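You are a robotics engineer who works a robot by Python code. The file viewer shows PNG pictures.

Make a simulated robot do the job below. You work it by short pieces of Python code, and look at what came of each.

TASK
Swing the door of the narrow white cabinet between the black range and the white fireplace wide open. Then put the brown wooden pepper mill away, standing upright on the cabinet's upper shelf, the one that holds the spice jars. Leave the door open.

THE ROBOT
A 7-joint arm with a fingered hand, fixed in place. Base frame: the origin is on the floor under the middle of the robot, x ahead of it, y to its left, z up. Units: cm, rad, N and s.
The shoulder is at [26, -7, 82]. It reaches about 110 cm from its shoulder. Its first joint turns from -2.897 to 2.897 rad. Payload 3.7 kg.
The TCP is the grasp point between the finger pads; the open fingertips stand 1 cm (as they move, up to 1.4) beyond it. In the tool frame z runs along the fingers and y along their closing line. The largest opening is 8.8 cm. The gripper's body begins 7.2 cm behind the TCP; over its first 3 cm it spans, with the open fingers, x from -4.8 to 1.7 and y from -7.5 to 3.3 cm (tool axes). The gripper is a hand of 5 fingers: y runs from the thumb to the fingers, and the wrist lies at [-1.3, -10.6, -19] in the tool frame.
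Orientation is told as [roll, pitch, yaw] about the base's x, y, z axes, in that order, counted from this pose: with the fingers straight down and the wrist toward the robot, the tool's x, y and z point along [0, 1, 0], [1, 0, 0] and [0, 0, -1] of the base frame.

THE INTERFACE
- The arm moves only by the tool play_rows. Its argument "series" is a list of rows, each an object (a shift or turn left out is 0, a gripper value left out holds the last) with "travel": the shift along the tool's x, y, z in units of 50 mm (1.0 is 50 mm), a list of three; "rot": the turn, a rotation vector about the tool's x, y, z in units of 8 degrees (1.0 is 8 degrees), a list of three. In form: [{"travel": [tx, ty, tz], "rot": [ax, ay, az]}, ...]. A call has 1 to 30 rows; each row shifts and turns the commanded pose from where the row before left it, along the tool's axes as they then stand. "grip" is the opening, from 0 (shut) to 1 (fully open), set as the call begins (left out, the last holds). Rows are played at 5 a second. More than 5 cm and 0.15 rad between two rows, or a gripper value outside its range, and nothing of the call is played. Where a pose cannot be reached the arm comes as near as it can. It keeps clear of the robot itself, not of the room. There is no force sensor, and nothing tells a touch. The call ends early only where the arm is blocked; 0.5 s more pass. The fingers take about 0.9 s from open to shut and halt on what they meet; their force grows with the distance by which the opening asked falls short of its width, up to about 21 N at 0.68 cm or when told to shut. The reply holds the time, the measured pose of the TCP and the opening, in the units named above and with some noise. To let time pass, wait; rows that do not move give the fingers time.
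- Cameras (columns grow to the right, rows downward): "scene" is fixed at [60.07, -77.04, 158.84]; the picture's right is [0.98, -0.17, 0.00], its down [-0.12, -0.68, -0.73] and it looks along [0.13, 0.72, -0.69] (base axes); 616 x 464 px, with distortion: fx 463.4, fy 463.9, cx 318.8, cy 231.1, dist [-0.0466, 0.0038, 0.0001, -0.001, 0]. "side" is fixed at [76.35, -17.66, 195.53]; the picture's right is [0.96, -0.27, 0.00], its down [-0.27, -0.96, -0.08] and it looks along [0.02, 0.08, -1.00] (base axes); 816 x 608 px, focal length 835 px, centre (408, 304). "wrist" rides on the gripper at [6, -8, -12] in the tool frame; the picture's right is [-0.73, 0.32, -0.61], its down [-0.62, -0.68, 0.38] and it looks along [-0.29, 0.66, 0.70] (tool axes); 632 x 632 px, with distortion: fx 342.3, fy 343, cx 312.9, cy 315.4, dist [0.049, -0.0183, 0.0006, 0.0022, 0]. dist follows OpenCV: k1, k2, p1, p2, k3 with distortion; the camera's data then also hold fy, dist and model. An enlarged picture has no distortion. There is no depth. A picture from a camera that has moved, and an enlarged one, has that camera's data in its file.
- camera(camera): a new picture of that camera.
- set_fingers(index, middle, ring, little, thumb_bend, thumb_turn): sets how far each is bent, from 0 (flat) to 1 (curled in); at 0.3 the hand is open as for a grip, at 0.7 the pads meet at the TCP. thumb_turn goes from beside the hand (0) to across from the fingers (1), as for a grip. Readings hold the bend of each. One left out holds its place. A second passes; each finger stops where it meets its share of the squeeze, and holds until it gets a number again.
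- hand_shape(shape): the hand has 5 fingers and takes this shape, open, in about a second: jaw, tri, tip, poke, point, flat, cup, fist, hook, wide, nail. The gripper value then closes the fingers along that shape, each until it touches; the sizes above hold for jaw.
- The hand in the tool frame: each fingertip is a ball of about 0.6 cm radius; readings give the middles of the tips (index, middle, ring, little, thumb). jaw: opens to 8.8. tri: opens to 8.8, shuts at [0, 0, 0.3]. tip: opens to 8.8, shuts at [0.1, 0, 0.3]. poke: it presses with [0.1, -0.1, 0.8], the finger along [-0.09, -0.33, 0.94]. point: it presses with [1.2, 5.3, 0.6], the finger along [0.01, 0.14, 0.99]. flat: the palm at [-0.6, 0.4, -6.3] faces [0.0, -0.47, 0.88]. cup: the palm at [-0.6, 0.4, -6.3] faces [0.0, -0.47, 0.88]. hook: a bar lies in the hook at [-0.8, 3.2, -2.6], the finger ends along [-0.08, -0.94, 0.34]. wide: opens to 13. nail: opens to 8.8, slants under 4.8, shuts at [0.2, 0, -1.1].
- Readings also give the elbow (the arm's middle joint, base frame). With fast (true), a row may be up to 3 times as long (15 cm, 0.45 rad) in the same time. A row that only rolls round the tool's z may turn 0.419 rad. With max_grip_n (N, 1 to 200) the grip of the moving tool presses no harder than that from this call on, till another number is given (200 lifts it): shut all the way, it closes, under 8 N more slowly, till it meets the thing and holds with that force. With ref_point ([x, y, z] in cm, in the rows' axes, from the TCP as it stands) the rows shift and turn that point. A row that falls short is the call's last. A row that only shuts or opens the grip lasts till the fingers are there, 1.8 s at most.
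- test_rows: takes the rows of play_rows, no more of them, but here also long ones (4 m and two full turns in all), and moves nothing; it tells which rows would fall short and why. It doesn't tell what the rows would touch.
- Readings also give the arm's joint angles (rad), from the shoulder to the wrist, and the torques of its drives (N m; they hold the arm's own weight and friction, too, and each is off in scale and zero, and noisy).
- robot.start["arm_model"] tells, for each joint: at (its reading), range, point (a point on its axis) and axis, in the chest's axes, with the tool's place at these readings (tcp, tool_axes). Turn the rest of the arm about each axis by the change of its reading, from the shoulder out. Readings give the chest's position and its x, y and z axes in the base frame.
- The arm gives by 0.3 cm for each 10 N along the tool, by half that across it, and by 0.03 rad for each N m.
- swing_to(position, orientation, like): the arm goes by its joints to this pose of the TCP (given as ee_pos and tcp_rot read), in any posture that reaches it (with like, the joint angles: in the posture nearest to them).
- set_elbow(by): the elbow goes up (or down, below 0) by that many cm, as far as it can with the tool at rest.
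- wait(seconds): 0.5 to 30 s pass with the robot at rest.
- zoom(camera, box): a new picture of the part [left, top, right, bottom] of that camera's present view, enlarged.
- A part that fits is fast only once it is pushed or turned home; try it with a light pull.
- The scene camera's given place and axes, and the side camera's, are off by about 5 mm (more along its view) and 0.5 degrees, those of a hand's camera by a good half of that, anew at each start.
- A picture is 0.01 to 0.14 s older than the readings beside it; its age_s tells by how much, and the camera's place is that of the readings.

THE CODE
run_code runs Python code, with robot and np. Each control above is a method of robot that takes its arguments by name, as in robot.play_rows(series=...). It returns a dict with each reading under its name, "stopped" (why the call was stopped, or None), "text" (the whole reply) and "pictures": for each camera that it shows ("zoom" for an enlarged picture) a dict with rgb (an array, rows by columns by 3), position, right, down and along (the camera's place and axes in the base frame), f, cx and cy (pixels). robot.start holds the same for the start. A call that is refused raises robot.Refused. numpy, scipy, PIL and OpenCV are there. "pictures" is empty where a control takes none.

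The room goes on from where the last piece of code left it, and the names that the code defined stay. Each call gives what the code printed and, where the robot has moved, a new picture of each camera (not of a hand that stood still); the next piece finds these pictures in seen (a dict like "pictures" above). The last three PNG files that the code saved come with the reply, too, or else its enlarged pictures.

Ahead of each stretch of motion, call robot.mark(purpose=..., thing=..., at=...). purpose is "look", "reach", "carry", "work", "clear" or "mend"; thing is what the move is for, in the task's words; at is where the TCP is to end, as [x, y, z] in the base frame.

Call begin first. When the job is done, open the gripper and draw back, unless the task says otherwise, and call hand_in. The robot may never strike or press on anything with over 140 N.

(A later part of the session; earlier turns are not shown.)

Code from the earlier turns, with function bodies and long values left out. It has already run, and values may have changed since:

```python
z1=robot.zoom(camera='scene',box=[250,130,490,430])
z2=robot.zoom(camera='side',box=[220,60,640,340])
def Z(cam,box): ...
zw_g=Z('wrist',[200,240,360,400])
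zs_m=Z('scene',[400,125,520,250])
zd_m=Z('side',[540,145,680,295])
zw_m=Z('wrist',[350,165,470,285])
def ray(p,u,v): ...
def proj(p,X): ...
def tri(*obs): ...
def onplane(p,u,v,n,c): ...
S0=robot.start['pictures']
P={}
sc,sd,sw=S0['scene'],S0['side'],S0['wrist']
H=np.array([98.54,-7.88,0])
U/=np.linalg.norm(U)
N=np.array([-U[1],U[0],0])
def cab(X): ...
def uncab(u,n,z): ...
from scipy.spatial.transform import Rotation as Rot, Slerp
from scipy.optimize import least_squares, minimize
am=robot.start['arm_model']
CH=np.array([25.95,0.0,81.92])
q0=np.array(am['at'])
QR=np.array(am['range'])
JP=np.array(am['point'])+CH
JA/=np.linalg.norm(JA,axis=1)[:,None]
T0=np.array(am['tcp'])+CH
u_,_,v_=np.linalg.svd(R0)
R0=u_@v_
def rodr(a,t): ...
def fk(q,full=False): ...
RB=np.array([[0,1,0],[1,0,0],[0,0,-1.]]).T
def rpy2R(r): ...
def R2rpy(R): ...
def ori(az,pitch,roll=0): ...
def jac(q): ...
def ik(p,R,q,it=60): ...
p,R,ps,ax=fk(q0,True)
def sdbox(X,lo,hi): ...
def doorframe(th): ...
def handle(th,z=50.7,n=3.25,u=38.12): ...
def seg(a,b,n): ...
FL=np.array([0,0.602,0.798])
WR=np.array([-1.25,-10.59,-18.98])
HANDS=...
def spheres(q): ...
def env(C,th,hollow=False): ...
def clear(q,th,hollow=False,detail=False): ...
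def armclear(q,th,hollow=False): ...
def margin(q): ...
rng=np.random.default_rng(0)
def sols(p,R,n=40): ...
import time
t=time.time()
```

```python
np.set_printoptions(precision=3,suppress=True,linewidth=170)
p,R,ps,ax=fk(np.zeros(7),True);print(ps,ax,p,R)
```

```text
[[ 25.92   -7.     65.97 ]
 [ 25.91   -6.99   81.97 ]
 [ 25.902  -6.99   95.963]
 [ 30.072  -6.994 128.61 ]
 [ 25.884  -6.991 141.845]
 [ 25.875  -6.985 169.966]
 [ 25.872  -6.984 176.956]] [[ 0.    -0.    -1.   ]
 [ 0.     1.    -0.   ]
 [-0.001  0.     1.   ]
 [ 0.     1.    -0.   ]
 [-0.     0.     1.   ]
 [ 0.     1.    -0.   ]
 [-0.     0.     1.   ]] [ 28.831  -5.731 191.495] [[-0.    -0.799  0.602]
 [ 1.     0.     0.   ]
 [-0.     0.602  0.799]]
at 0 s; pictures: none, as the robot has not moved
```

```python
SH=np.array([25.91,-6.99,81.97]);EU=np.array([4.18,0,46.64]);EF=np.array([-4.18,0,41.36]);RZ0=fk(np.zeros(7))[1]
def Ry(t): return rodr([0,1,0],t)
def Rz(t): return rodr([0,0,1],t)
q4s=np.linspace(0.2,2.9,400);d4s=np.array([np.linalg.norm(EU+Ry(t)@EF) for t in q4s])
print('min dist',np.interp(2.566,q4s,d4s),d4s.max())
def allik(p,R,psis=np.radians(np.arange(-180,180,6)),flips=(1,-1)):
    W=p+R@WR;v=W-SH;d=np.linalg.norm(v)
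    if d>d4s[0]:return np.zeros((0,7)),np.zeros(0)
    q4=np.interp(-d,-d4s,q4s);w=EU+Ry(q4)@EF;w/=np.linalg.norm(w);v/=d
    e=EU-(EU@w)*w;e/=np.linalg.norm(e);A=np.stack([w,e,np.cross(w,e)],1)
    up=np.array([0,0,1.])-v[2]*v;up/=np.linalg.norm(up);sd_=np.cross(v,up)
    e2=np.cos(psis)[:,None]*up+np.sin(psis)[:,None]*sd_
    B=np.stack([np.tile(v,(len(psis),1)),e2,np.cross(v,e2)],2);R3=B@A.T
    Rw=np.transpose(R3@Ry(q4),(0,2,1))@(R@RZ0.T)
    def zyz(M,s):
        b=s*np.arccos(np.clip(M[:,2,2],-1,1));a=np.arctan2(s*M[:,1,2],s*M[:,0,2]);c=np.arctan2(s*M[:,2,1],-s*M[:,2,0]);return a,b,c
    a,b,c=zyz(R3,1);out=[]
    for s in flips:
        a2,b2,c2=zyz(Rw,s);out.append(np.c_[-a,b,c,np.full(len(a),q4),a2,b2,c2])
    return np.vstack(out),np.tile(psis,len(flips))
def armclear_v(Q,p,R,th,hollow=False):
    W=p+R@WR
    a,b,c=-Q[:,0],Q[:,1],Q[:,2]
    E=SH+Rot.from_euler('ZYZ',np.c_[a,b,c]).apply(EU)
    tt=np.linspace(0,1,8)[None,:,None]
    up=(SH+tt*(E[:,None]-SH))[:,2:];fo=E[:,None]+tt*(W-E[:,None])
    C=np.concatenate([up,fo],1).reshape(-1,3);r=np.tile(np.r_[np.full(6,6.5),[7,6.5,6,5.5,5.5,5.5,5.5,5.8]],len(Q))
    D=env(C,th,hollow);isup=np.tile(np.arange(14)<6,len(Q))
    D['base']=np.where(isup,99,np.linalg.norm(C-np.c_[np.full(len(C),25.9),np.full(len(C),-7),np.clip(C[:,2],61,83)],axis=1)-9)
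    return (np.minimum.reduce(list(D.values()))-r).reshape(len(Q),-1).min(1),E
def handclear(p,R,th,hollow=False):
    C=p+HANDS[:,:3]@R.T;D=env(C,th,hollow);return (np.minimum.reduce(list(D.values()))-HANDS[:,3]).min()
def best(p,R,th,hollow=False):
    Q,ps_=allik(p,R)
    if not len(Q):return -9,None,None
    m=np.minimum(Q-QR[:,0],QR[:,1]-Q).min(1);c,E=armclear_v(Q,p,R,th,hollow)
    s=np.minimum(m*20,c);i=s.argmax();return s[i],Q[i],np.degrees(ps_[i])
Q,_=allik(handle(0),ori(45,0));print(fk(Q[5])[0],handle(0),fk(Q[5])[1]-ori(45,0))
for roll in (0,180):
 for pitch in (-15,0,15,30,45,60):
  print('roll',roll,'pitch',pitch,' phi=',list(range(-60,76,15)))
  for th in (0,10,20,30,45,60,80,100):
    row=[]
    for phi in range(-60,76,15):
        R=ori(45+th-phi,pitch,roll);s,q,psi=best(handle(th),R,th);hc=handclear(handle(th),R,th)
        row.append('%5.1f%s(%4d)'%(s,'*' if hc<0.8 else ' ',psi if psi is not None else 0))
    print('%4d'%th,' '.join(row))
```

```text
30, -15, 0, 15, 30, 45, 60, 75]
   0   3.6 ( -29)   2.6 ( -90)   2.2 ( -90)   2.5 ( -90)   3.4 ( -84)   3.8*( -84)   0.8*(  72)  -3.0*(-108)  -6.9*( -96) -10.3*(-132)
  10   2.3 ( -36)   0.9 ( -96)  -0.1 ( -90)  -0.4 ( -96)  -0.1 ( -96)   0.9 ( -90)   2.3 ( -84)   4.0*( -84)   2.2*( -90)  -1.6*(-102)
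  20   2.1 ( -42)   0.4 ( -42)  -1.1 ( -96)  -2.1 ( -96)  -2.5 ( -96)  -2.2 ( -96)  -1.3 ( -96)   0.1*( -96)   1.7*( -90)   3.6*( -84)
  30   3.0 ( -42)   1.2 ( -42)  -0.5 ( -48)  -2.0 (-102)  -3.2 (-102)  -3.7 (-102)  -3.6 ( -96)  -2.9*( -96)  -1.6*( -96)  -0.1*( -96)
  45   6.1 ( -42)   4.5 ( -48)   2.8 ( -54)   1.0 ( -59)  -0.7 ( -72)  -2.2 ( -96)  -3.4 (-102)  -4.0*(-108)  -3.9*(-102)  -3.3*( -96)
  60  10.8 ( -12)   9.6 ( -24)   8.1 ( -42)   6.4 ( -48)   4.6 ( -48)   2.8 ( -54)   1.0 ( -54)  -0.5*( -96)  -1.7*( -96)  -2.2*(-114)
  80   9.9 (  24)  10.6 (  42)  11.1 (  66)  11.2 (  59)  10.1 (  18)   8.9 (  66)   7.6 (   0)   6.4*(  -6)   5.4*(  72)   4.1*( -12)
 100   5.2 (   0)   5.2 (   0)   5.3 (  12)   6.1 (  59)   7.9 (  72)   8.4 (  78)   7.6 (  29)   6.4*(   6)   5.4*(  -6)   4.1*( -18)
roll 180 pitch -15  phi= [-60, -45, -30, -15, 0, 15, 30, 45, 60, 75]
   0  -2.1*(  36)   3.4 (   6)   8.6 (  18)  11.8 (  24)   9.5 (  24)   7.6 (  24)   6.3 (  42)   5.8 (  59)   3.2 (  78)   0.8 ( -36)
  10  -2.1*( -18)   3.4 (   0)   8.6 (  18)  11.8 (  24)   9.4 (  18)   7.3 (  12)   5.5 (  24)   4.4 (  36)   3.7 (  59)   2.0 (  84)
  20  -2.1*(  36)   3.4 (   0)   8.6 (  24)  12.4 (  29)  10.2 (  12)   8.0 (   6)   6.0 (   6)   4.3 (  12)   2.7 (  29)   0.1 (  54)
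  30  -2.1*(  -6)   3.4 (   6)   8.0 (  54)  11.1 (  42)  11.7 (  24)   9.6 (  12)   7.5 (   0)   5.6 (   0)   3.3 (   6)  -0.1 (  12)
  45  -2.1*(   6)   1.9 (   0)   2.7 (  18)   4.8 (  36)   7.9 (  54)  11.0 (  42)  11.6 (  24)   9.5 (   6)   7.5 (   0)   2.8 ( -12)
  60  -2.1*(  12)   0.4 (   0)   0.4 ( -12)  -0.1 (  -6)   0.8 (  24)   3.4 (  42)   6.9 (  54)  10.2 (  48)  12.0 (  36)  11.0 (  18)
  80  -4.7*(  24)  -3.1 (  12)  -2.2 (  -6)  -3.2 ( -18)  -4.8 ( -36)  -6.0 (  -6)  -4.5 (  29)  -1.0 (  54)   3.4 (  66)   7.7 (  54)
 100  -5.0*( -18)  -4.6 ( -29)  -4.4 ( -18)  -4.5 (-102)  -9.0 (   0)  -9.0 (   0)  -9.0 (   0)  -9.0 (   0)  -9.0 (   0)  -6.3 (  72)
roll 180 pitch 0  phi= [-60, -45, -30, -15, 0, 15, 30, 45, 60, 75]
   0  -2.0*(  36)   3.7 (  78)   8.9 (  12)  10.1 (  12)   7.6 (   6)   5.6 (   6)   4.3 (  18)   3.8 (  48)   3.9 (  84)   2.5 ( -36)
  10  -2.0*(  29)   3.7 (  -6)   8.9 (   6)  10.1 (   6)   7.5 (   0)   5.3 (  -6)   3.5 (   6)   2.3 (  24)   1.9 (  48)   1.7 (  84)
  20  -2.0*( -12)   3.7 (  -6)   8.9 (   6)  10.7 (   6)   8.4 (  -6)   6.1 ( -12)   3.9 ( -12)   2.2 (   0)   1.0 (  18)  -0.2 (  48)
  30  -2.0*(  -6)   3.7 (   0)   8.9 (   6)  12.1 (  18)  10.0 (   0)   7.8 ( -12)   5.6 ( -18)   3.5 ( -18)   1.8 (  -6)  -0.4 (   6)
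  45  -2.0*(   0)   3.7 (   6)   6.3 (  12)   8.3 (  29)  11.3 (  42)  12.0 (  18)   9.9 (   0)   7.7 ( -12)   5.6 ( -18)   2.5 ( -18)
  60  -2.0*(  12)   2.8 (  12)   3.8 (  -6)   3.5 (   0)   4.5 (  18)   6.8 (  36)  10.1 (  48)  13.2 (  36)  11.6 (  12)   9.2 (   0)
  80  -3.2*(  36)  -0.8 (  18)   0.2 (   0)   0.2 ( -18)  -1.4 ( -24)  -2.1 (   0)  -0.7 (  24)   2.3 (  42)   6.5 (  54)  10.8 (  48)
 100  -5.0*( -18)  -4.6 ( -29)  -4.4 ( -24)  -3.7 (-114)  -9.0 (   0)  -9.0 (   0)  -9.0 (   0)  -9.0 (   0)  -8.7 (  42)  -2.5 (  59)
roll 180 pitch 15  phi= [-60, -45, -30, -15, 0, 15, 30, 45, 60, 75]
   0  -2.4*(  42)   3.0 (   6)   8.0 (  18)   8.8 (   6)   6.4 (  -6)   4.3 (  -6)   2.9 (   0)   2.4 (  29)   2.7 ( -54)   3.9 ( -36)
  10  -2.4*(  90)   3.0 (  90)   8.0 (   0)   8.7 (  -6)   6.2 ( -12)   3.9 ( -18)   2.0 ( -12)   0.7 (  -6)   0.2 ( -66)   0.7 ( -48)
  20  -2.4*(  84)   3.0 (  -6)   8.0 (   0)   9.3 ( -12)   7.0 ( -24)   4.6 ( -24)   2.4 ( -24)   0.6 ( -18)  -0.7 (  -6)  -1.3 ( -72)
  30  -2.4*(  -6)   3.0 (   0)   8.0 (   0)  10.6 ( -12)   8.5 ( -18)   6.3 ( -24)   4.1 ( -29)   2.0 ( -29)   0.1 ( -24)  -1.3 ( -12)
  45  -2.4*(  36)   3.0 (   6)   8.0 (   6)  11.8 (  24)  12.1 (   6)  10.4 ( -12)   8.4 ( -24)   6.2 ( -29)   4.0 ( -29)   1.9 ( -29)
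  60  -2.4*(  12)   3.0 (  18)   6.7 (  12)   7.5 (   0)   8.3 (  12)  10.3 (  29)  13.3 (  36)  12.3 (   6)  10.1 ( -12)   7.8 ( -18)
  80  -2.5*(  42)   0.7 (  29)   2.6 (  12)   3.8 (  -6)   2.8 ( -18)   2.2 (   0)   3.2 (  18)   5.8 (  36)   9.5 (  48)  13.0 (  36)
 100  -5.1*(-132)  -3.2 (  18)  -3.1 (  42)  -2.1 (   0)  -3.6 (   0)  -5.9 ( -29)  -8.1 ( -12)  -6.9 (  12)  -3.5 (  29)   1.1 (  48)
roll 180 pitch 30  phi= [-60, -45, -30, -15, 0, 15, 30, 45, 60, 75]
   0  -3.5*(  29)   1.4 (  36)   6.1 (  18)   8.3 (  12)   6.0 ( -12)   4.0 ( -12)   2.5 ( -18)   1.8 ( -78)   1.9 ( -72)   2.9 ( -48)
  10  -3.5*(  84)   1.4 ( -12)   6.1 (  84)   7.9 ( -12)   5.6 ( -18)   3.3 ( -24)   1.4 ( -24)   0.1 ( -24)  -0.6 (   6)  -0.4 ( -78)
  20  -3.5*(  18)   1.4 ( -12)   6.1 (  -6)   8.2 ( -18)   6.0 ( -24)   3.8 ( -29)   1.7 ( -29)  -0.2 ( -29)  -1.6 ( -24)  -2.3 ( -84)
  30  -3.5*(  -6)   1.4 (  -6)   6.1 (   0)   9.2 ( -12)   7.3 ( -29)   5.3 ( -36)   3.1 ( -42)   1.0 ( -42)  -0.8 ( -42)  -2.4 ( -36)
  45  -3.5*(  29)   1.4 (   0)   6.1 (   6)  10.3 (   6)  10.6 ( -18)   9.0 ( -29)   7.2 ( -36)   5.2 ( -42)   3.0 ( -42)   1.0 ( -42)
  60  -3.5*(   6)   1.4 (  12)   6.1 (  18)  10.3 (  18)  12.1 (   6)  13.7 (  18)  12.7 (  -6)  11.0 ( -18)   9.0 ( -24)   6.8 ( -29)
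  80  -3.5*(  36)   0.7 (  48)   3.7 (  29)   6.1 (  12)   6.9 (  -6)   6.6 (  -6)   7.2 (  12)   9.2 (  24)  12.0 (  24)  13.2 (  18)
 100  -4.1*(-126)  -2.6 (   6)  -0.6 (  24)   0.5 (   6)   1.1 (  12)   0.6 ( -18)  -1.2 ( -12)  -1.1 (   6)   0.9 (  24)   4.4 (  36)
roll 180 pitch 45  phi= [-60, -45, -30, -15, 0, 15, 30, 45, 60, 75]
   0  -5.2*( -72)  -0.9*(  59)   3.3 (  59)   7.1 (  66)   6.4 (   0)   4.5 ( -18)   3.0 ( -29)   2.1 ( -24)   1.9 ( -84)   2.5*( -84)
  10  -5.2*( -59)  -0.9*(  29)   3.3 (  66)   7.1 (  29)   5.6 ( -24)   3.6 ( -29)   1.8 ( -36)   0.4 ( -36)  -0.5 ( -54)  -0.6*( -90)
  20  -5.2*( -59)  -0.9*(  29)   3.3 ( -12)   7.1 (  -6)   5.7 ( -29)   3.7 ( -36)   1.7 ( -36)  -0.1 ( -36)  -1.5 ( -36)  -2.4*( -66)
  30  -5.2*(-108)  -0.9*( -18)   3.3 (  -6)   7.1 (  72)   6.5 ( -29)   4.7 ( -36)   2.8 ( -42)   0.9 ( -42)  -0.9 ( -48)  -2.4*( -42)
  45  -5.2*(-108)  -0.9*(  96)   3.3 (   0)   7.1 (   0)   9.2 ( -12)   7.9 ( -36)   6.3 ( -42)   4.6 ( -48)   2.7 ( -54)   0.8*( -54)
  60  -5.2*(-108)  -0.9*(   0)   3.3 (   6)   7.1 (  12)  10.3 (  18)  12.4 (  12)  11.4 ( -18)  10.0 ( -29)   8.3 ( -42)   6.4*( -42)
  80  -5.2*(-132)  -0.9*(  36)   2.8 (  48)   5.9 (  36)   7.9 (  29)   9.4 (  24)  10.4 (  24)  10.6 (  12)  10.8 (  12)  10.9*(   6)
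 100  -5.2*(-108)  -2.8*(  12)   0.4 (  24)   1.9 (  12)   3.4 (  12)   3.8 (   6)   3.9 (   0)   4.0 (   0)   4.7 (  29)   6.4*(  29)
roll 180 pitch 60  phi= [-60, -45, -30, -15, 0, 15, 30, 45, 60, 75]
   0  -7.2*(  78)  -3.8*( -72)  -0.3*(  36)   3.1 (  42)   6.0 (  48)   5.9 (  12)   4.4 ( -24)   3.3*( -29)   2.7*( -84)   2.7*( -90)
  10  -5.9*(-102)  -3.8*(  59)  -0.3*(  12)   3.1 (  84)   6.1 ( -12)   4.7 ( -29)   3.0 ( -36)   1.6*( -42)   0.6*( -96)   0.0*( -96)
  20  -5.9*(-114)  -3.8*( -78)  -0.3*( -42)   3.1 ( -29)   6.0 ( -24)   4.3 ( -36)   2.6 ( -42)   1.0*( -42)  -0.4*( -42)  -1.5*(-102)
  30  -5.9*(-126)  -3.8*( -78)  -0.3*(  66)   3.1 (  66)   6.1 ( -18)   4.8 ( -36)   3.3 ( -42)   1.6*( -42)   0.0*( -48)  -1.4*( -48)
  45  -5.9*(-132)  -3.8*( -42)  -0.3*( -18)   3.1 ( -18)   6.1 ( -12)   7.1 ( -24)   6.0 ( -42)   4.6*( -48)   3.1*( -48)   1.5*( -54)
  60  -5.9*(-132)  -3.8*(-108)  -0.3*( -29)   3.1 ( -12)   6.1 (  -6)   8.6 (   0)  10.3 (   0)   9.3*( -29)   8.1*( -36)   6.6*( -48)
  80  -5.9*(-132)  -3.8*(-108)  -0.3*( -24)   3.1 (  12)   5.8 (  42)   7.8 (  42)   8.9 (  12)   9.5*(   0)   9.9*(  72)   9.6*(  78)
 100  -5.9*(-138)  -3.8*( -78)  -0.4*(   6)   1.4 (  12)   3.5 (  18)   4.4 (   6)   5.1 (   6)   5.5*(   0)   5.5*(   0)   5.4*(  12)
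at 0 s; pictures: none, as the robot has not moved
```

```python
for roll in (0,):
 for pitch in (-15,0,15,30,45,60):
  print('roll',roll,'pitch',pitch,' phi=',list(range(-60,76,15)))
  for th in (0,10,20,30,45,60,80,100):
    row=[]
    for phi in range(-60,76,15):
        R=ori(45+th-phi,pitch,roll);s,q,psi=best(handle(th),R,th);hc=handclear(handle(th),R,th)
        row.append('%5.1f%s(%4d)'%(s,'*' if hc<0.8 else ' ',psi if psi is not None else 0))
    print('%4d'%th,' '.join(row))
print(np.interp(2.566,q4s,d4s))
```

```text
roll 0 pitch -15  phi= [-60, -45, -30, -15, 0, 15, 30, 45, 60, 75]
   0  10.5 (  29)   8.7 (  42)   7.4 (  54)   4.4 (  72)   1.0 (  90)   0.6 ( -42)   1.1 ( -36)   2.2 ( -48)  -3.2*( -90)  -8.6*(-108)
  10  10.3 (  24)   8.3 (  24)   6.7 (  36)   5.6 (  54)   2.9 (  78)  -0.2 (  96)  -0.6 ( -36)   0.4 ( -29)   1.7 ( -36)   1.6*( -59)
  20  11.0 (  24)   8.9 (  18)   7.0 (  18)   5.5 (  29)   3.1 (  48)   0.6 ( -59)  -0.5 (  96)  -1.7 ( -36)  -0.9 ( -29)   0.2*( -29)
  30  12.2 (  24)  10.4 (  18)   8.4 (  12)   6.6 (  12)   3.7 (  18)   0.4 (  29)  -1.6 ( -72)  -2.3 ( -54)  -1.8 ( -42)  -1.3*( -36)
  45  10.3 (  42)  11.8 (  29)  12.2 (  24)  10.4 (  18)   7.9 (  12)   3.2 (   0)  -0.1 (   6)  -2.1 (-102)  -2.8 ( -90)  -2.0*( -72)
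  60   4.0 (  54)   7.2 (  59)   9.7 (  42)  11.0 (  36)  11.8 (  29)  11.8 (  24)   8.8 (  18)   3.6 (   6)   0.0 (   6)  -0.7*( -96)
  80  -5.8 (  12)  -4.0 (  42)  -0.8 (  59)   3.3 (  72)   7.1 (  54)   9.6 (  42)  10.8 (  29)  11.7 (  29)  11.7 (  29)  11.1*(  29)
 100  -9.0 (   0)  -9.0 (   0)  -9.0 (   0)  -9.0 (   0)  -9.0 (   0)  -1.9 (  78)   4.5 (  59)   7.9 (  42)  10.1 (  29)  11.1*(  24)
roll 0 pitch 0  phi= [-60, -45, -30, -15, 0, 15, 30, 45, 60, 75]
   0   8.7 (  12)   6.7 (  18)   5.3 (  36)   4.8 (  66)   2.1 (  90)   1.4 ( -36)   1.9 ( -36)   2.9 ( -42)  -2.7*( -90)  -8.3*(-108)
  10   8.7 (   6)   6.4 (   6)   4.6 (  18)   3.4 (  36)   2.9 (  72)   0.7 (  96)   0.7 ( -29)   1.5 ( -24)   2.1 ( -29)   2.0*( -54)
  20   9.5 (   0)   7.2 (   0)   5.1 (   0)   3.4 (  12)   2.2 (  29)   0.0 (  59)  -1.3 (  96)  -1.2 ( -29)   0.3 ( -24)   1.5*( -24)
  30  11.1 (   6)   8.9 (   0)   6.8 (  -6)   4.7 (  -6)   3.0 (   6)  -0.1 (  18)  -2.3 ( -78)  -3.1 ( -54)  -2.5 (   6)  -0.9*( -29)
  45  13.0 (  29)  13.0 (  18)  11.0 (   6)   8.9 (   0)   6.7 (  -6)   3.0 ( -12)  -0.5 ( -12)  -2.8 (-108)  -3.6 ( -96)  -3.0*( -72)
  60   6.8 (  42)   9.8 (  48)  12.3 (  36)  13.6 (  29)  12.7 (  18)  10.3 (   6)   8.0 (   0)   3.7 (  -6)  -0.6 (  -6)  -1.5*(-102)
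  80  -2.1 (   6)  -0.9 (  29)   1.9 (  48)   5.7 (  59)   9.6 (  48)  12.0 (  36)  13.4 (  24)  14.2 (  24)  12.2 (  18)   9.6*(  12)
 100  -9.0 (   0)  -9.0 (   0)  -9.0 (   0)  -9.0 (   0)  -9.0 (   0)   0.7 (  66)   6.8 (  54)  10.2 (  36)  12.4 (  24)  12.0*(  12)
roll 0 pitch 15  phi= [-60, -45, -30, -15, 0, 15, 30, 45, 60, 75]
   0   7.0 (   0)   5.0 (   0)   3.6 (  18)   3.0 (  59)   2.4 (  90)   3.2 ( -36)   3.0 ( -29)   2.7 ( -54)  -2.9*( -96)  -8.4*(-114)
  10   6.9 ( -12)   4.6 ( -12)   2.7 (  -6)   1.5 (  12)   1.0 (  48)   1.2 ( -42)   1.4 ( -29)   2.4 ( -24)   3.2 ( -29)   1.8*( -66)
  20   7.7 ( -18)   5.4 ( -18)   3.2 ( -18)   1.4 (  -6)   0.1 ( -84)  -0.4 (  54)  -1.0 ( 108)  -0.8 ( -29)   0.8 ( -24)   2.5*( -24)
  30   9.4 ( -12)   7.1 ( -18)   4.9 ( -24)   2.8 ( -18)   0.9 ( -12)  -0.4 (   6)  -2.1 ( -78)  -2.9 ( -59)  -2.2 ( -36)  -0.1*( -29)
  45  13.0 (   6)  11.3 (  -6)   9.2 ( -12)   7.1 ( -18)   4.9 ( -24)   2.8 ( -24)  -0.4 ( -18)  -2.6 (-108)  -3.3 ( -96)  -2.6*( -78)
  60  10.4 (  36)  13.2 (  42)  15.2 (  29)  13.2 (   6)  11.0 (  -6)   8.6 ( -12)   6.2 ( -18)   3.7 ( -18)  -0.4 ( -18)  -1.2*(-108)
  80   2.1 (   6)   3.1 (  24)   5.5 (  42)   9.0 (  48)  12.5 (  42)  14.6 (  29)  15.2 (  18)  13.4 (   6)  10.5 (  -6)   7.9*(  -6)
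 100  -5.9 ( -24)  -9.0 (   0)  -9.0 (   0)  -9.0 (   0)  -1.1 (  48)   4.6 (  59)   9.8 (  42)  12.7 (  29)  12.8 (  18)  11.7*(   6)
roll 0 pitch 30  phi= [-60, -45, -30, -15, 0, 15, 30, 45, 60, 75]
   0   5.5 (  -6)   3.6 ( -12)   2.4 (  -6)   1.9 ( -72)   2.4 ( -59)   3.7 ( -48)   4.3 ( -48)   1.6*( -78)  -3.7*(-102)  -8.8*(-119)
  10   5.2 ( -18)   3.0 ( -18)   1.2 ( -18)   0.1 (  12)  -0.3 ( -72)   0.3 ( -59)   1.6 ( -42)   3.5 ( -29)   4.6 ( -42)   1.2*( -78)
  20   5.9 ( -24)   3.6 ( -29)   1.5 ( -29)  -0.3 ( -29)  -1.5 ( -84)  -1.9 ( -72)  -1.5 ( -59)  -0.2 ( -42)   1.6 ( -36)   3.7*( -36)
  30   7.4 ( -29)   5.2 ( -36)   3.0 ( -36)   0.9 ( -36)  -0.9 ( -36)  -2.2 ( -96)  -2.8 ( -84)  -2.6 ( -66)  -1.6 ( -54)   0.0*( -48)
  45  11.0 ( -18)   9.2 ( -24)   7.2 ( -29)   5.1 ( -36)   2.9 ( -36)   0.9 ( -36)  -1.0 ( -36)  -2.3 (-108)  -3.0 ( -96)  -2.9*( -84)
  60  14.5 (  29)  14.7 (  12)  13.1 (  -6)  11.2 ( -18)   9.0 ( -24)   6.7 ( -29)   4.4 ( -36)   2.2 ( -36)   0.3 ( -36)  -1.1*(-108)
  80   6.5 (  12)   7.6 (  24)   9.9 (  36)  13.2 (  42)  14.8 (  36)  14.9 (  29)  13.6 (  12)  11.5 (   0)   8.9 ( -12)   6.4*( -18)
 100  -1.2 (   6)  -2.3 (   0)  -1.9 (  12)   0.6 (  36)   4.5 (  42)   9.3 (  48)  11.6 (  42)  12.4 (  42)  11.2 (  12)  10.2*(   6)
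roll 0 pitch 45  phi= [-60, -45, -30, -15, 0, 15, 30, 45, 60, 75]
   0   4.4 ( -18)   2.8 ( -24)   1.9 ( -84)   1.8 ( -84)   2.4 ( -36)   3.8 ( -48)   4.1*( -72)  -0.4*( -96)  -5.0*(-102)  -9.6*(-108)
  10   3.6 ( -29)   1.7 ( -29)   0.2 ( -29)  -0.6 ( -90)  -0.7 ( -36)   0.1 ( -54)   1.5 ( -54)   3.3 ( -66)   4.6*( -66)  -0.0*( -96)
  20   3.9 ( -29)   1.8 ( -36)  -0.0 ( -36)  -1.5 ( -29)  -2.4 (  36)  -2.5 ( -78)  -1.9 ( -66)  -0.6 ( -59)   1.2*( -72)   3.2*( -66)
  30   5.2 ( -36)   3.2 ( -42)   1.1 ( -42)  -0.7 ( -48)  -2.3 ( -48)  -3.4 ( -96)  -3.7 ( -90)  -3.3 ( -78)  -2.1*( -84)  -0.5*( -78)
  45   8.6 ( -36)   6.9 ( -42)   5.1 ( -48)   3.1 ( -48)   1.1 ( -54)  -0.8 ( -59)  -2.4 (-114)  -3.6 (-108)  -4.0*( -96)  -3.6*( -84)
  60  13.4 (  12)  12.2 ( -18)  10.7 ( -29)   8.9 ( -36)   6.8 ( -42)   4.7 ( -48)   2.6 ( -48)   0.6 ( -54)  -1.0*( -66)  -2.1*( -18)
  80   9.7 (  24)  10.9 (  48)  12.2 (  54)  13.5 (  54)  13.5 (  54)  12.3 (  24)  11.0 (  12)   9.6 (   0)   7.3*( -18)   5.1*( -24)
 100   2.6 (   6)   2.9 (   6)   3.0 (   0)   4.7 (  66)   8.1 (  72)   9.9 (  66)  10.8 (  59)   9.8 (  24)   8.7*(  12)   7.5*(   0)
roll 0 pitch 60  phi= [-60, -45, -30, -15, 0, 15, 30, 45, 60, 75]
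   0   3.6 ( -29)   2.6 ( -90)   2.2 ( -90)   2.5 ( -90)   3.4 ( -84)   3.8*( -84)   0.8*(  72)  -3.0*(-108)  -6.9*( -96) -10.3*(-132)
  10   2.3 ( -36)   0.9 ( -96)  -0.1 ( -90)  -0.4 ( -96)  -0.1 ( -96)   0.9 ( -90)   2.3 ( -84)   4.0*( -84)   2.2*( -90)  -1.6*(-102)
  20   2.1 ( -42)   0.4 ( -42)  -1.1 ( -96)  -2.1 ( -96)  -2.5 ( -96)  -2.2 ( -96)  -1.3 ( -96)   0.1*( -96)   1.7*( -90)   3.6*( -84)
  30   3.0 ( -42)   1.2 ( -42)  -0.5 ( -48)  -2.0 (-102)  -3.2 (-102)  -3.7 (-102)  -3.6 ( -96)  -2.9*( -96)  -1.6*( -96)  -0.1*( -96)
  45   6.1 ( -42)   4.5 ( -48)   2.8 ( -54)   1.0 ( -59)  -0.7 ( -72)  -2.2 ( -96)  -3.4 (-102)  -4.0*(-108)  -3.9*(-102)  -3.3*( -96)
  60  10.8 ( -12)   9.6 ( -24)   8.1 ( -42)   6.4 ( -48)   4.6 ( -48)   2.8 ( -54)   1.0 ( -54)  -0.5*( -96)  -1.7*( -96)  -2.2*(-114)
  80   9.9 (  24)  10.6 (  42)  11.1 (  66)  11.2 (  59)  10.1 (  18)   8.9 (  66)   7.6 (   0)   6.4*(  -6)   5.4*(  72)   4.1*( -12)
 100   5.2 (   0)   5.2 (   0)   5.3 (  12)   6.1 (  59)   7.9 (  72)   8.4 (  78)   7.6 (  29)   6.4*(   6)   5.4*(  -6)   4.1*( -18)
33.38021916179966
at 0 s; pictures: none, as the robot has not moved
```

```python
Rg=ori(75,0)
bar=handle(0,z=51.9,n=3.15)
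pg=bar+Rg[:,2]*0.8
def pathcheck(qa,qb,th,n=25,hollow=False,verbose=False):
    pa,pb=fk(qa)[0],fk(qb)[0];dev=0;mc=99
    for t in np.linspace(0,1,n):
        q=qa+t*(qb-qa);p,_=fk(q);s=np.clip((p-pa)@(pb-pa)/np.sum((pb-pa)**2),0,1);d=np.linalg.norm(p-pa-s*(pb-pa));dev=max(dev,d)
        c=clear(q,th,hollow);mc=min(mc,c)
        if verbose:print('%.2f'%t,p,'%.1f'%d,clear(q,th,hollow,True))
    return dev,mc
for back,dz in ((10,0),(14,2),(18,3),(22,4)):
    pp=pg-Rg[:,2]*back+np.array([0,0,dz])
    Q,psi=allik(pp,Rg,np.radians(np.arange(-30,61,15)),flips=(-1,))
    for q,s in zip(Q,psi):
        print(back,pp,round(np.degrees(s)),q,'m %.2f'%margin(q),'dev %.1f clr %.1f'%pathcheck(q0,q,0))
```

```text
10 [67.012  8.002 51.9  ] -30 [-0.434  1.455 -0.327  2.382 -0.349 -2.316  1.665] m -0.31 dev 34.2 clr -8.6
10 [67.012  8.002 51.9  ] -15 [-0.209  1.399 -0.168  2.382 -0.602 -2.199  1.373] m -0.19 dev 33.5 clr -7.6
10 [67.012  8.002 51.9  ] 0 [ 0.023  1.379  0.     2.382 -0.789 -2.037  1.146] m -0.03 dev 32.6 clr -6.1
10 [67.012  8.002 51.9  ] 15 [ 0.256  1.399  0.168  2.382 -0.921 -1.845  0.968] m 0.16 dev 31.6 clr -4.0
10 [67.012  8.002 51.9  ] 30 [ 0.48   1.455  0.327  2.382 -1.013 -1.636  0.823] m 0.18 dev 30.5 clr -2.2
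10 [67.012  8.002 51.9  ] 45 [ 0.693  1.544  0.468  2.382 -1.075 -1.417  0.696] m 0.18 dev 29.3 clr -1.1
10 [67.012  8.002 51.9  ] 60 [ 0.891  1.66   0.588  2.382 -1.11  -1.192  0.575] m 0.18 dev 28.3 clr 0.4
14 [65.976  4.139 53.9  ] -30 [-0.287  1.421 -0.337  2.432 -0.575 -2.334  1.513] m -0.33 dev 34.1 clr -5.9
14 [65.976  4.139 53.9  ] -15 [-0.059  1.362 -0.174  2.432 -0.795 -2.171  1.259] m -0.16 dev 33.2 clr -4.3
14 [65.976  4.139 53.9  ] 0 [ 0.177  1.342  0.     2.432 -0.945 -1.975  1.072] m 0.03 dev 32.2 clr -2.8
14 [65.976  4.139 53.9  ] 15 [ 0.414  1.362  0.174  2.432 -1.047 -1.761  0.927] m 0.13 dev 31.1 clr -2.0
14 [65.976  4.139 53.9  ] 30 [ 0.642  1.421  0.337  2.432 -1.116 -1.536  0.807] m 0.13 dev 29.9 clr -0.3
14 [65.976  4.139 53.9  ] 45 [ 0.855  1.513  0.481  2.432 -1.159 -1.304  0.699] m 0.13 dev 28.7 clr 2.0
14 [65.976  4.139 53.9  ] 60 [ 1.054  1.633  0.603  2.432 -1.177 -1.069  0.591] m 0.13 dev 27.5 clr 4.4
18 [64.941  0.275 54.9  ] -30 [-0.132  1.399 -0.345  2.451 -0.796 -2.313  1.37 ] m -0.31 dev 34.5 clr -3.2
18 [64.941  0.275 54.9  ] -15 [ 0.097  1.339 -0.178  2.451 -0.974 -2.114  1.167] m -0.11 dev 33.5 clr -1.9
18 [64.941  0.275 54.9  ] 0 [ 0.335  1.318  0.     2.451 -1.091 -1.894  1.023] m 0.11 dev 32.5 clr -0.7
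18 [64.941  0.275 54.9  ] 15 [ 0.574  1.339  0.178  2.451 -1.17  -1.663  0.912] m 0.11 dev 31.3 clr 1.6
18 [64.941  0.275 54.9  ] 30 [ 0.803  1.399  0.345  2.451 -1.223 -1.424  0.818] m 0.11 dev 30.0 clr 3.9
18 [64.941  0.275 54.9  ] 45 [ 1.017  1.494  0.492  2.451 -1.256 -1.182  0.732] m 0.11 dev 28.6 clr 6.4
18 [64.941  0.275 54.9  ] 60 [ 1.215  1.617  0.616  2.451 -1.268 -0.938  0.643] m 0.11 dev 27.4 clr 6.3
22 [63.906 -3.589 55.9  ] -30 [ 0.019  1.37  -0.359  2.459 -0.993 -2.263  1.262] m -0.26 dev 34.9 clr -1.7
22 [63.906 -3.589 55.9  ] -15 [ 0.249  1.307 -0.186  2.459 -1.13  -2.039  1.113] m -0.03 dev 33.9 clr 0.3
22 [63.906 -3.589 55.9  ] 0 [ 0.49   1.286  0.     2.459 -1.221 -1.803  1.009] m 0.11 dev 32.8 clr 2.6
22 [63.906 -3.589 55.9  ] 15 [ 0.731  1.307  0.186  2.459 -1.284 -1.559  0.928] m 0.11 dev 31.5 clr 5.2
22 [63.906 -3.589 55.9  ] 30 [ 0.961  1.37   0.359  2.459 -1.33  -1.312  0.861] m 0.11 dev 30.1 clr 6.5
22 [63.906 -3.589 55.9  ] 45 [ 1.175  1.469  0.511  2.459 -1.361 -1.062  0.799] m 0.11 dev 28.6 clr 6.2
22 [63.906 -3.589 55.9  ] 60 [ 1.37   1.596  0.639  2.459 -1.378 -0.811  0.736] m 0.11 dev 27.2 clr 4.0
at 0 s; pictures: none, as the robot has not moved
```

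```python
def bez(ctrl,t):
    from math import comb
    n=len(ctrl)-1;t=np.atleast_1d(t)[:,None]
    return sum(comb(n,i)*t**i*(1-t)**(n-i)*ctrl[i] for i in range(n+1))
def clearvec(q,th,hollow=False):
    C,r,nm=spheres(q);D=env(C,th,hollow)
    D['base']=np.where(np.array(nm)=='up',99,np.linalg.norm(C-np.c_[np.full(len(C),25.9),np.full(len(C),-7),np.clip(C[:,2],61,83)],axis=1)-9)
    return np.minimum.reduce(list(D.values()))-r
def planq(qa,qb,th,want=9,n=16,hollow=False,wt=0.02):
    ts=np.linspace(0,1,n+1);ca,cb=clearvec(qa,th,hollow),clearvec(qb,th,hollow)
    def res(x):
        ctrl=[qa,x[:7],x[7:],qb];Qs=bez(ctrl,ts);Ps=np.array([fk(q)[0] for q in Qs])
        r=[np.diff(Qs,axis=0).ravel()*2,np.diff(Ps,axis=0).ravel()*wt*2]
        for t,q in zip(ts[1:-1],Qs[1:-1]):
            w=np.minimum(np.minimum(want,ca+t*60),cb+(1-t)*30)
            r.append(np.maximum(0,w-clearvec(q,th,hollow))*0.3)
            r.append(np.maximum(0,0.18-np.minimum(q-QR[:,0],QR[:,1]-q))*10)
        return np.concatenate(r)
    x=least_squares(res,np.r_[qa+(qb-qa)/3,qa+2*(qb-qa)/3],max_nfev=25).x
    return [qa,x[:7],x[7:],qb]
pp=pg-Rg[:,2]*9
Q,psi=allik(pp,Rg,np.radians([25.]),flips=(-1,));qpre=Q[0];print(qpre)
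t=time.time();ctrl=planq(q0,qpre,0);print(time.time()-t)
for t in np.linspace(0,1,17):
    q=bez(ctrl,t)[0];p,R=fk(q);print('%.2f'%t,p,R[:,2],q,clear(q,0,False,True))
```

```text
[ 0.37   1.429  0.278  2.378 -0.955 -1.727  0.878]
3.108030080795288
0.00 [ 41.66  13.23 119.67] [ 0.001 -0.    -1.   ] [ 0.005 -0.714  0.434  1.844  0.032  1.358  0.422] {}
0.06 [ 48.929  10.432 113.639] [-0.074 -0.001 -0.997] [ 0.039 -0.611  0.413  1.967 -0.014  1.225  0.455] {}
0.12 [ 54.922   7.327 107.448] [-0.126  0.002 -0.992] [ 0.075 -0.503  0.392  2.07  -0.065  1.08   0.487] {}
0.19 [ 59.832   4.181 101.282] [-0.159  0.009 -0.987] [ 0.112 -0.389  0.372  2.156 -0.122  0.925  0.52 ] {}
0.25 [63.863  1.226 95.244] [-0.174  0.02  -0.985] [ 0.15  -0.271  0.352  2.225 -0.182  0.761  0.552] {}
0.31 [67.194 -1.334 89.373] [-0.175  0.041 -0.984] [ 0.187 -0.147  0.333  2.279 -0.245  0.587  0.584] {}
0.38 [69.957 -3.33  83.684] [-0.163  0.075 -0.984] [ 0.223 -0.019  0.316  2.32  -0.311  0.404  0.615] {}
0.44 [72.224 -4.629 78.192] [-0.141  0.127 -0.982] [ 0.257  0.113  0.301  2.35  -0.379  0.214  0.646] {}
0.50 [74.011 -5.141 72.944] [-0.112  0.2   -0.973] [ 0.289  0.248  0.287  2.37  -0.447  0.017  0.676] {}
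0.56 [75.29  -4.829 68.028] [-0.077  0.294 -0.953] [ 0.318  0.387  0.275  2.382 -0.517 -0.187  0.705] {}
0.62 [76.011 -3.72  63.571] [-0.04   0.409 -0.912] [ 0.343  0.53   0.266  2.388 -0.586 -0.396  0.733] {}
0.69 [76.122 -1.921 59.721] [-0.001  0.539 -0.842] [ 0.363  0.675  0.26   2.389 -0.654 -0.609  0.76 ] {}
0.75 [75.585  0.379 56.616] [ 0.038  0.673 -0.739] [ 0.378  0.822  0.256  2.386 -0.72  -0.827  0.787] {}
0.81 [74.395  2.918 54.341] [ 0.08   0.799 -0.597] [ 0.387  0.971  0.256  2.382 -0.784 -1.049  0.812] {}
0.88 [72.578  5.392 52.894] [ 0.127  0.899 -0.419] [ 0.389  1.123  0.259  2.378 -0.845 -1.273  0.835] {}
0.94 [70.186  7.493 52.16 ] [ 0.185  0.959 -0.214] [ 0.383  1.275  0.266  2.376 -0.902 -1.499  0.858] {}
1.00 [67.277  8.965 51.92 ] [0.258 0.966 0.   ] [ 0.37   1.429  0.278  2.378 -0.955 -1.727  0.878] {}
at 0 s; pictures: none, as the robot has not moved
```

```python
def torows(poses,p,R):
    rows=[]
    for pn,Rn in poses:
        rows.append({'travel':[float(v) for v in R.T@(pn-p)/5],'rot':[float(v) for v in Rot.from_matrix(R.T@Rn).as_rotvec()/np.radians(8)]});p,R=pn,Rn
    return rows
def resample(poses,vmax=4.2,wmax=0.125,ease_in=3,ease_out=3,n=None):
    Ps=np.array([p for p,_ in poses]);Rs=Rot.from_matrix(np.array([R for _,R in poses]))
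    ds=np.maximum(np.linalg.norm(np.diff(Ps,axis=0),axis=1)/vmax,(Rs[:-1].inv()*Rs[1:]).magnitude()/wmax)+1e-9
    s=np.r_[0,np.cumsum(ds)];L=s[-1]
    def prof(n):
        i=np.arange(n);return np.minimum(1,np.minimum((i+1)/(ease_in+1),(n-i)/(ease_out+1)))
    if n is None:
        n=1
        while prof(n).sum()<L:n+=1
    v=prof(n);ss=np.minimum(np.cumsum(v)/v.sum()*L,L);sl=Slerp(s,Rs)
    return [(np.array([np.interp(x,s,Ps[:,k]) for k in range(3)]),sl(x).as_matrix()) for x in ss]
def simdls(poses,q):
    out=[]
    for p,R in poses:
        q,e=ik(p,R,q,30);out.append((q,e))
    return out
def swivel(q):
    p,R,ps,ax=fk(q,True);v=ps[5]-SH;v/=np.linalg.norm(v);up=np.array([0,0,1.])-v[2]*v;up/=np.linalg.norm(up);e=ps[3]-SH
    return np.degrees(np.arctan2(e@np.cross(v,up),e@up))
cur_p,cur_R=np.array(robot.start['ee_pos']),rpy2R(robot.start['tcp_rot'])
dense=[fk(bez(ctrl,t)[0]) for t in np.linspace(0,1,101)]
pathA=resample(dense);print(len(pathA))
for (q,e),(p,R) in zip(simdls(pathA,q0),pathA):print(p,q,'%.4f'%e,round(swivel(q)),clear(q,0,False,True))
r=robot.test_rows(series=torows(pathA,cur_p,cur_R));print(r['text'])
def doorpose(th,depth=0.8,z=51.9):
    az=75+th if th<25 else np.interp(th,[25,35,45,110],[100,107,110,112])
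    R=ori(az,0);return handle(th,z=z,n=3.15)+R[:,2]*depth,R
long=[dense[i] for i in (12,25,37,50,62,75,87,100)]+[doorpose(t) for t in range(0,111,10)]
r=robot.test_rows(series=torows(long,cur_p,cur_R));print(r['text'])
```

```text
30
[ 42.453  12.967 119.074] [ 0.011 -0.705  0.432  1.857  0.03   1.345  0.423] 0.0000 -55 {}
[ 44.019  12.425 117.863] [ 0.024 -0.686  0.429  1.884  0.025  1.319  0.425] 0.0000 -50 {}
[ 46.298  11.556 115.985] [ 0.043 -0.656  0.425  1.922  0.016  1.277  0.429] 0.0000 -44 {}
[ 49.207  10.302 113.375] [ 0.069 -0.614  0.421  1.972  0.002  1.219  0.435] 0.0000 -36 {}
[ 51.969   8.953 110.655] [ 0.097 -0.569  0.419  2.019 -0.013  1.156  0.442] 0.0000 -30 {}
[ 54.583   7.524 107.832] [ 0.125 -0.521  0.418  2.065 -0.031  1.088  0.45 ] 0.0000 -25 {}
[ 57.051   6.03  104.913] [ 0.154 -0.469  0.419  2.108 -0.051  1.016  0.461] 0.0000 -20 {}
[ 59.378   4.494 101.9  ] [ 0.183 -0.413  0.421  2.148 -0.075  0.938  0.473] 0.0000 -16 {}
[61.571  2.939 98.798] [ 0.212 -0.354  0.423  2.186 -0.102  0.855  0.487] 0.0000 -13 {}
[63.638  1.397 95.605] [ 0.242 -0.289  0.426  2.221 -0.133  0.766  0.505] 0.0000 -10 {}
[65.588 -0.1   92.318] [ 0.272 -0.219  0.43   2.254 -0.171  0.671  0.526] 0.0000 -7 {}
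[67.425 -1.508 88.928] [ 0.301 -0.144  0.432  2.283 -0.216  0.568  0.552] 0.0000 -4 {}
[69.154 -2.778 85.429] [ 0.328 -0.062  0.433  2.309 -0.271  0.459  0.587] 0.0000 -2 {}
[70.772 -3.848 81.812] [ 0.347  0.026  0.425  2.332 -0.343  0.342  0.634] 0.0000 1 {}
[72.267 -4.648 78.076] [ 0.345  0.119  0.393  2.351 -0.434  0.214  0.698] 0.0000 3 {}
[73.61  -5.088 74.224] [ 0.308  0.216  0.32   2.366 -0.518  0.069  0.754] 0.0000 4 {}
[74.755 -5.075 70.286] [ 0.284  0.32   0.256  2.378 -0.555 -0.094  0.764] 0.0000 5 {}
[75.623 -4.505 66.32 ] [ 0.306  0.437  0.247  2.385 -0.573 -0.269  0.75 ] 0.0000 6 {}
[76.09  -3.372 62.654] [ 0.346  0.561  0.262  2.389 -0.603 -0.444  0.741] 0.0000 8 {}
[76.122 -1.944 59.764] [ 0.385  0.677  0.285  2.389 -0.639 -0.598  0.738] 0.0000 10 {}
[75.822 -0.375 57.495] [ 0.42   0.785  0.308  2.387 -0.678 -0.736  0.736] 0.0000 13 {}
[75.249  1.237 55.742] [ 0.453  0.889  0.332  2.385 -0.72  -0.861  0.735] 0.0000 16 {}
[74.453  2.819 54.414] [ 0.482  0.991  0.355  2.382 -0.764 -0.976  0.733] 0.0000 19 {}
[73.466  4.311 53.447] [ 0.51   1.09   0.377  2.38  -0.811 -1.083  0.731] 0.0000 22 {}
[72.318  5.67  52.773] [ 0.535  1.187  0.396  2.378 -0.859 -1.182  0.73 ] 0.0000 26 {}
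[71.028  6.862 52.335] [ 0.558  1.283  0.413  2.377 -0.908 -1.276  0.728] 0.0000 30 {}
[69.613  7.862 52.078] [ 0.58   1.378  0.427  2.376 -0.959 -1.364  0.727] 0.0000 34 {}
[68.474  8.473 51.974] [ 0.596  1.449  0.436  2.377 -0.998 -1.428  0.726] 0.0000 38 {}
[67.682  8.814 51.934] [ 0.606  1.497  0.44   2.377 -1.024 -1.469  0.725] 0.0000 40 {}
[67.277  8.965 51.92 ] [ 0.611  1.52   0.443  2.378 -1.037 -1.489  0.725] 0.0000 42 {}
every row is in reach
fingertips at the last pose, as now bent (base frame): [[72.1, 7.9, 52.5], [72.2, 8.0, 51.1], [72.1, 7.7, 49.7], [71.5, 6.2, 48.4], [62.5, 10.4, 52.0]]
every row is in reach
fingertips at the last pose, as now bent (base frame): [[89.5, -40.9, 52.5], [89.6, -40.8, 51.1], [89.7, -41.1, 49.7], [90.1, -42.6, 48.4], [80.4, -44.8, 52.0]]
at 0 s; pictures: scene, wrist, side
```

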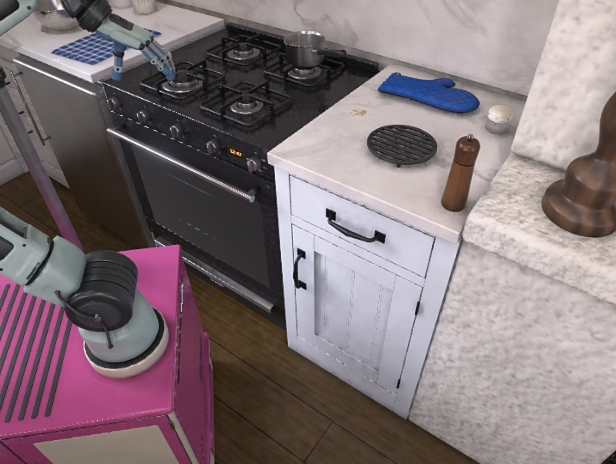

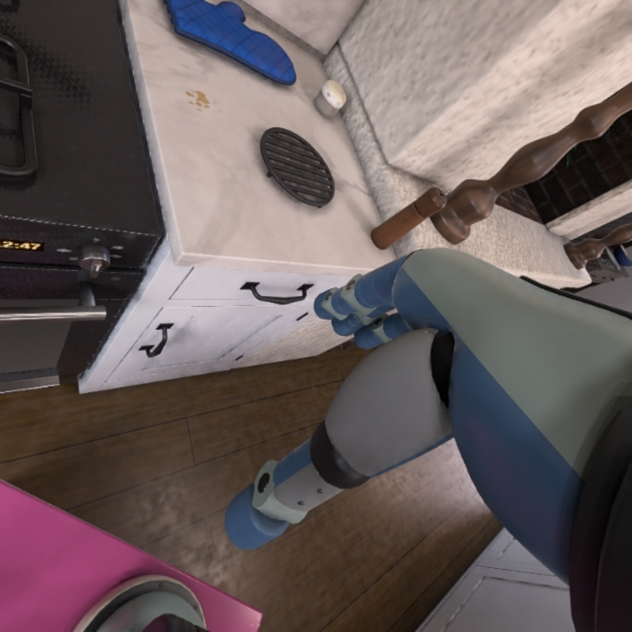

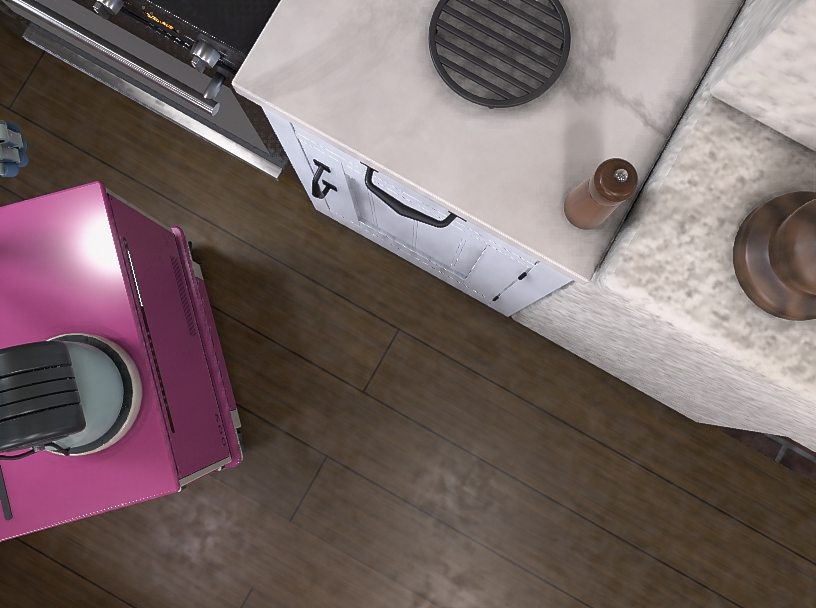

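```python
log=[]
def state(r):
    global cur_p,cur_R,cur_q,last
    last=r;cur_p=np.array(r['ee_pos']);cur_R=rpy2R(r['tcp_rot']);cur_q=np.array(r['joint angles'])
    print('t',r['time'],'p',cur_p,'z',cur_R[:,2],'open',r['opening'],'stopped',r['stopped']);print('  q',cur_q,'elbow',r['elbow'],'sw %.0f'%swivel(cur_q),'fkerr',fk(cur_q)[0]-cur_p);print('  tau',r['joint torques'],'bend',r['bend'])
def play(poses,frm=None,**kw):
    global cmd
    p,R=frm if frm is not None else (cur_p,cur_R)
    r=robot.play_rows(series=torows(poses,p,R),**kw);state(r);cmd=poses[-1];log.append(r)
    print('  err',cur_p-cmd[0],np.degrees(Rot.from_matrix(cur_R@cmd[1].T).as_rotvec()))
    return r
robot.mark(purpose='reach',thing='handle of the cabinet door',at=[float(v) for v in pg])
r=play(resample(dense[:66],ease_in=2,ease_out=1),grip=0.42)
print(r['text'])
if r['stopped'] is None and -8<swivel(cur_q)<45 and cur_q[5]<-0.2 and np.linalg.norm(cur_p-cmd[0])<1:
    r=play(resample(dense[65:],ease_in=1,ease_out=2))
    print(clear(cur_q,0,False,True),r['fingertips'])
```

```text
t 4.9 p [76.36 -3.18 61.92] z [-0.021  0.458 -0.889] open 3.76 stopped None
  q [ 0.41   0.592  0.33   2.391 -0.555 -0.461  0.672] elbow [53.46, -17.7, 118.5] sw 10 fkerr [-0.21   0.04   0.225]
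  tau [-0.21, -21.99, 1.98, -3.83, -0.05, -0.53, 0.1] bend [0.53, 0.53, 0.53, 0.53, 0.52, 1.0]
  err [ 0.228 -0.106 -0.03 ] [-0.151 -0.147 -0.123]
time: 4.9
ee_pos: [76.36, -3.18, 61.92]
tcp_rot: [0.47, 0.077, -0.104]
opening: 3.76
shape: jaw
bend: [0.53, 0.53, 0.53, 0.53, 0.52, 1.0]
fingertips: [[0.49, 2.5, 0.36], [-0.96, 2.41, 0.33], [-2.26, 2.48, 0.01], [-3.64, 2.74, -0.98], [-0.03, -2.51, 0.18]]
joint angles: [0.41, 0.592, 0.33, 2.391, -0.555, -0.461, 0.672]
joint torques: [-0.21, -21.99, 1.98, -3.83, -0.05, -0.53, 0.1]
elbow: [53.46, -17.7, 118.5]
joints allow a turn about the tool's z of: [4.014, -5.934]
chest position: [26.02, 0.02, 82.01]
chest axes: [[1.0, 0.0, -0.0012], [0.0, 1.0, 0.0005], [0.0012, -0.0005, 1.0]]
t 7.6 p [67.07  9.09 52.1 ] z [0.26  0.966 0.002] open 3.76 stopped None
  q [ 0.67   1.548  0.483  2.389 -1.047 -1.429  0.681] elbow [63.67, -34.45, 79.41] sw 46 fkerr [-0.069 -0.005  0.112]
  tau [-0.4, -24.48, 5.95, 3.99, -0.81, -0.52, -0.02] bend [0.53, 0.53, 0.53, 0.53, 0.52, 1.0]
  err [-0.207  0.125  0.18 ] [ 0.163  0.148 -0.089]
{} [[0.49, 2.5, 0.36], [-0.96, 2.41, 0.33], [-2.26, 2.48, 0.01], [-3.64, 2.74, -0.98], [-0.03, -2.51, 0.18]]
at 8 s; pictures: scene, wrist, side
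```

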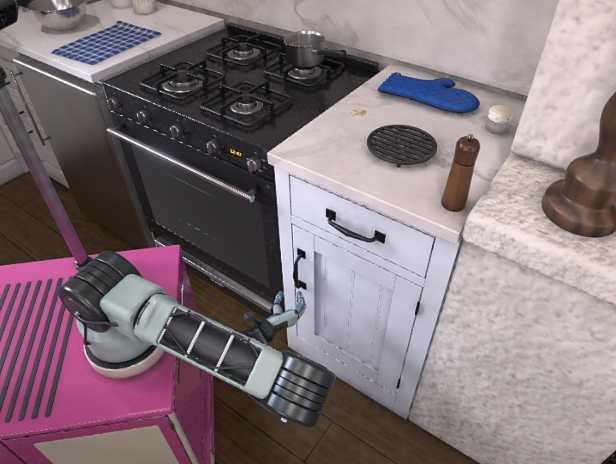

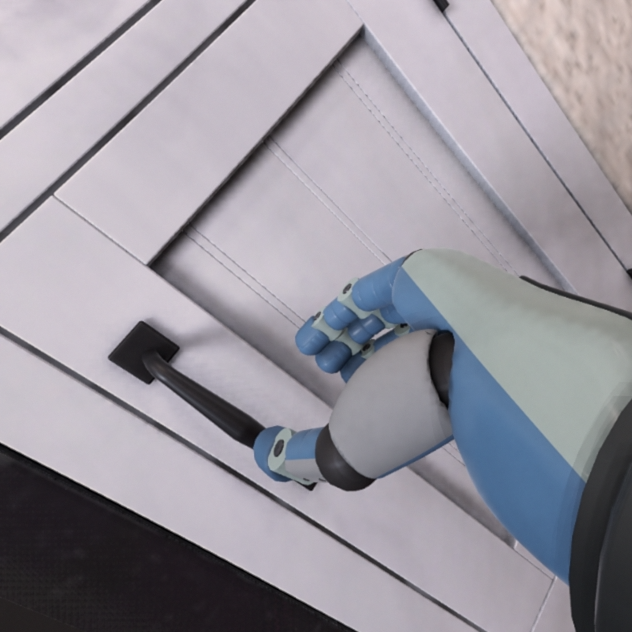

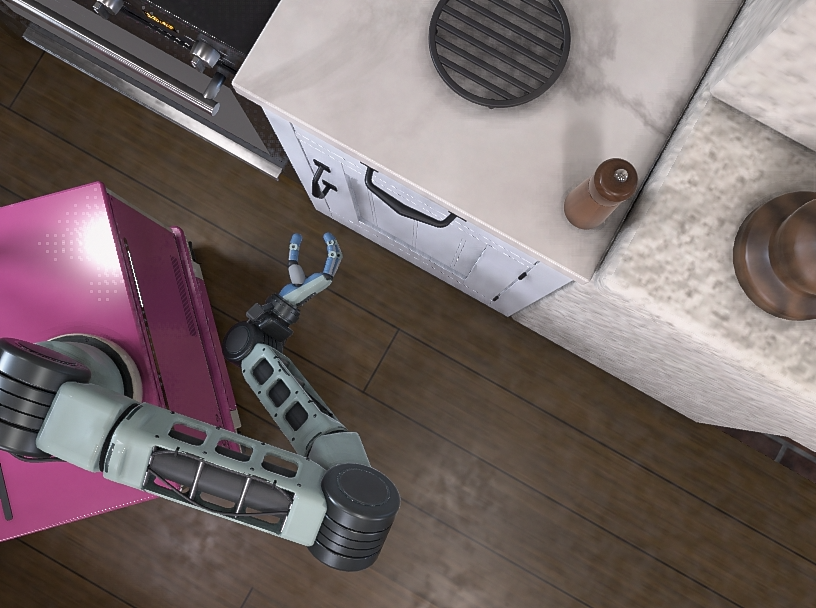

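```python
S1=dict(seen)
a=Z('side',[240,145,410,345]);b=Z('scene',[245,240,345,350]);c=Z('wrist',[80,280,380,520])
tips=cur_p+np.array(last['fingertips'])@cur_R.T
for nm,pp_ in (('side',a),('scene',b),('wrist',c)):
    print(nm,proj(pp_,tips[[0,4]]).round(1).tolist(),proj(pp_,[P['plate_top'],P['h_mid'],P['plate_bot'],P['h_topbend']]).round(1).tolist())
```

```text
side [[419.6, 274.1], [332.7, 279.6]] [[397.8, 67.2], [381.7, 148.7], [422.0, 126.3], [379.3, 111.6]]
scene [[329.0, 218.9], [257.9, 220.5]] [[335.4, 54.8], [310.3, 151.7], [339.8, 186.7], [316.0, 90.5]]
wrist [[483.6, 194.5], [423.2, 399.4]] [[142.0, 217.1], [349.3, 377.0], [487.0, 452.7], [185.1, 260.0]]
at 8 s; pictures: 025_zoom.png, 026_zoom.png, 027_zoom.png
```

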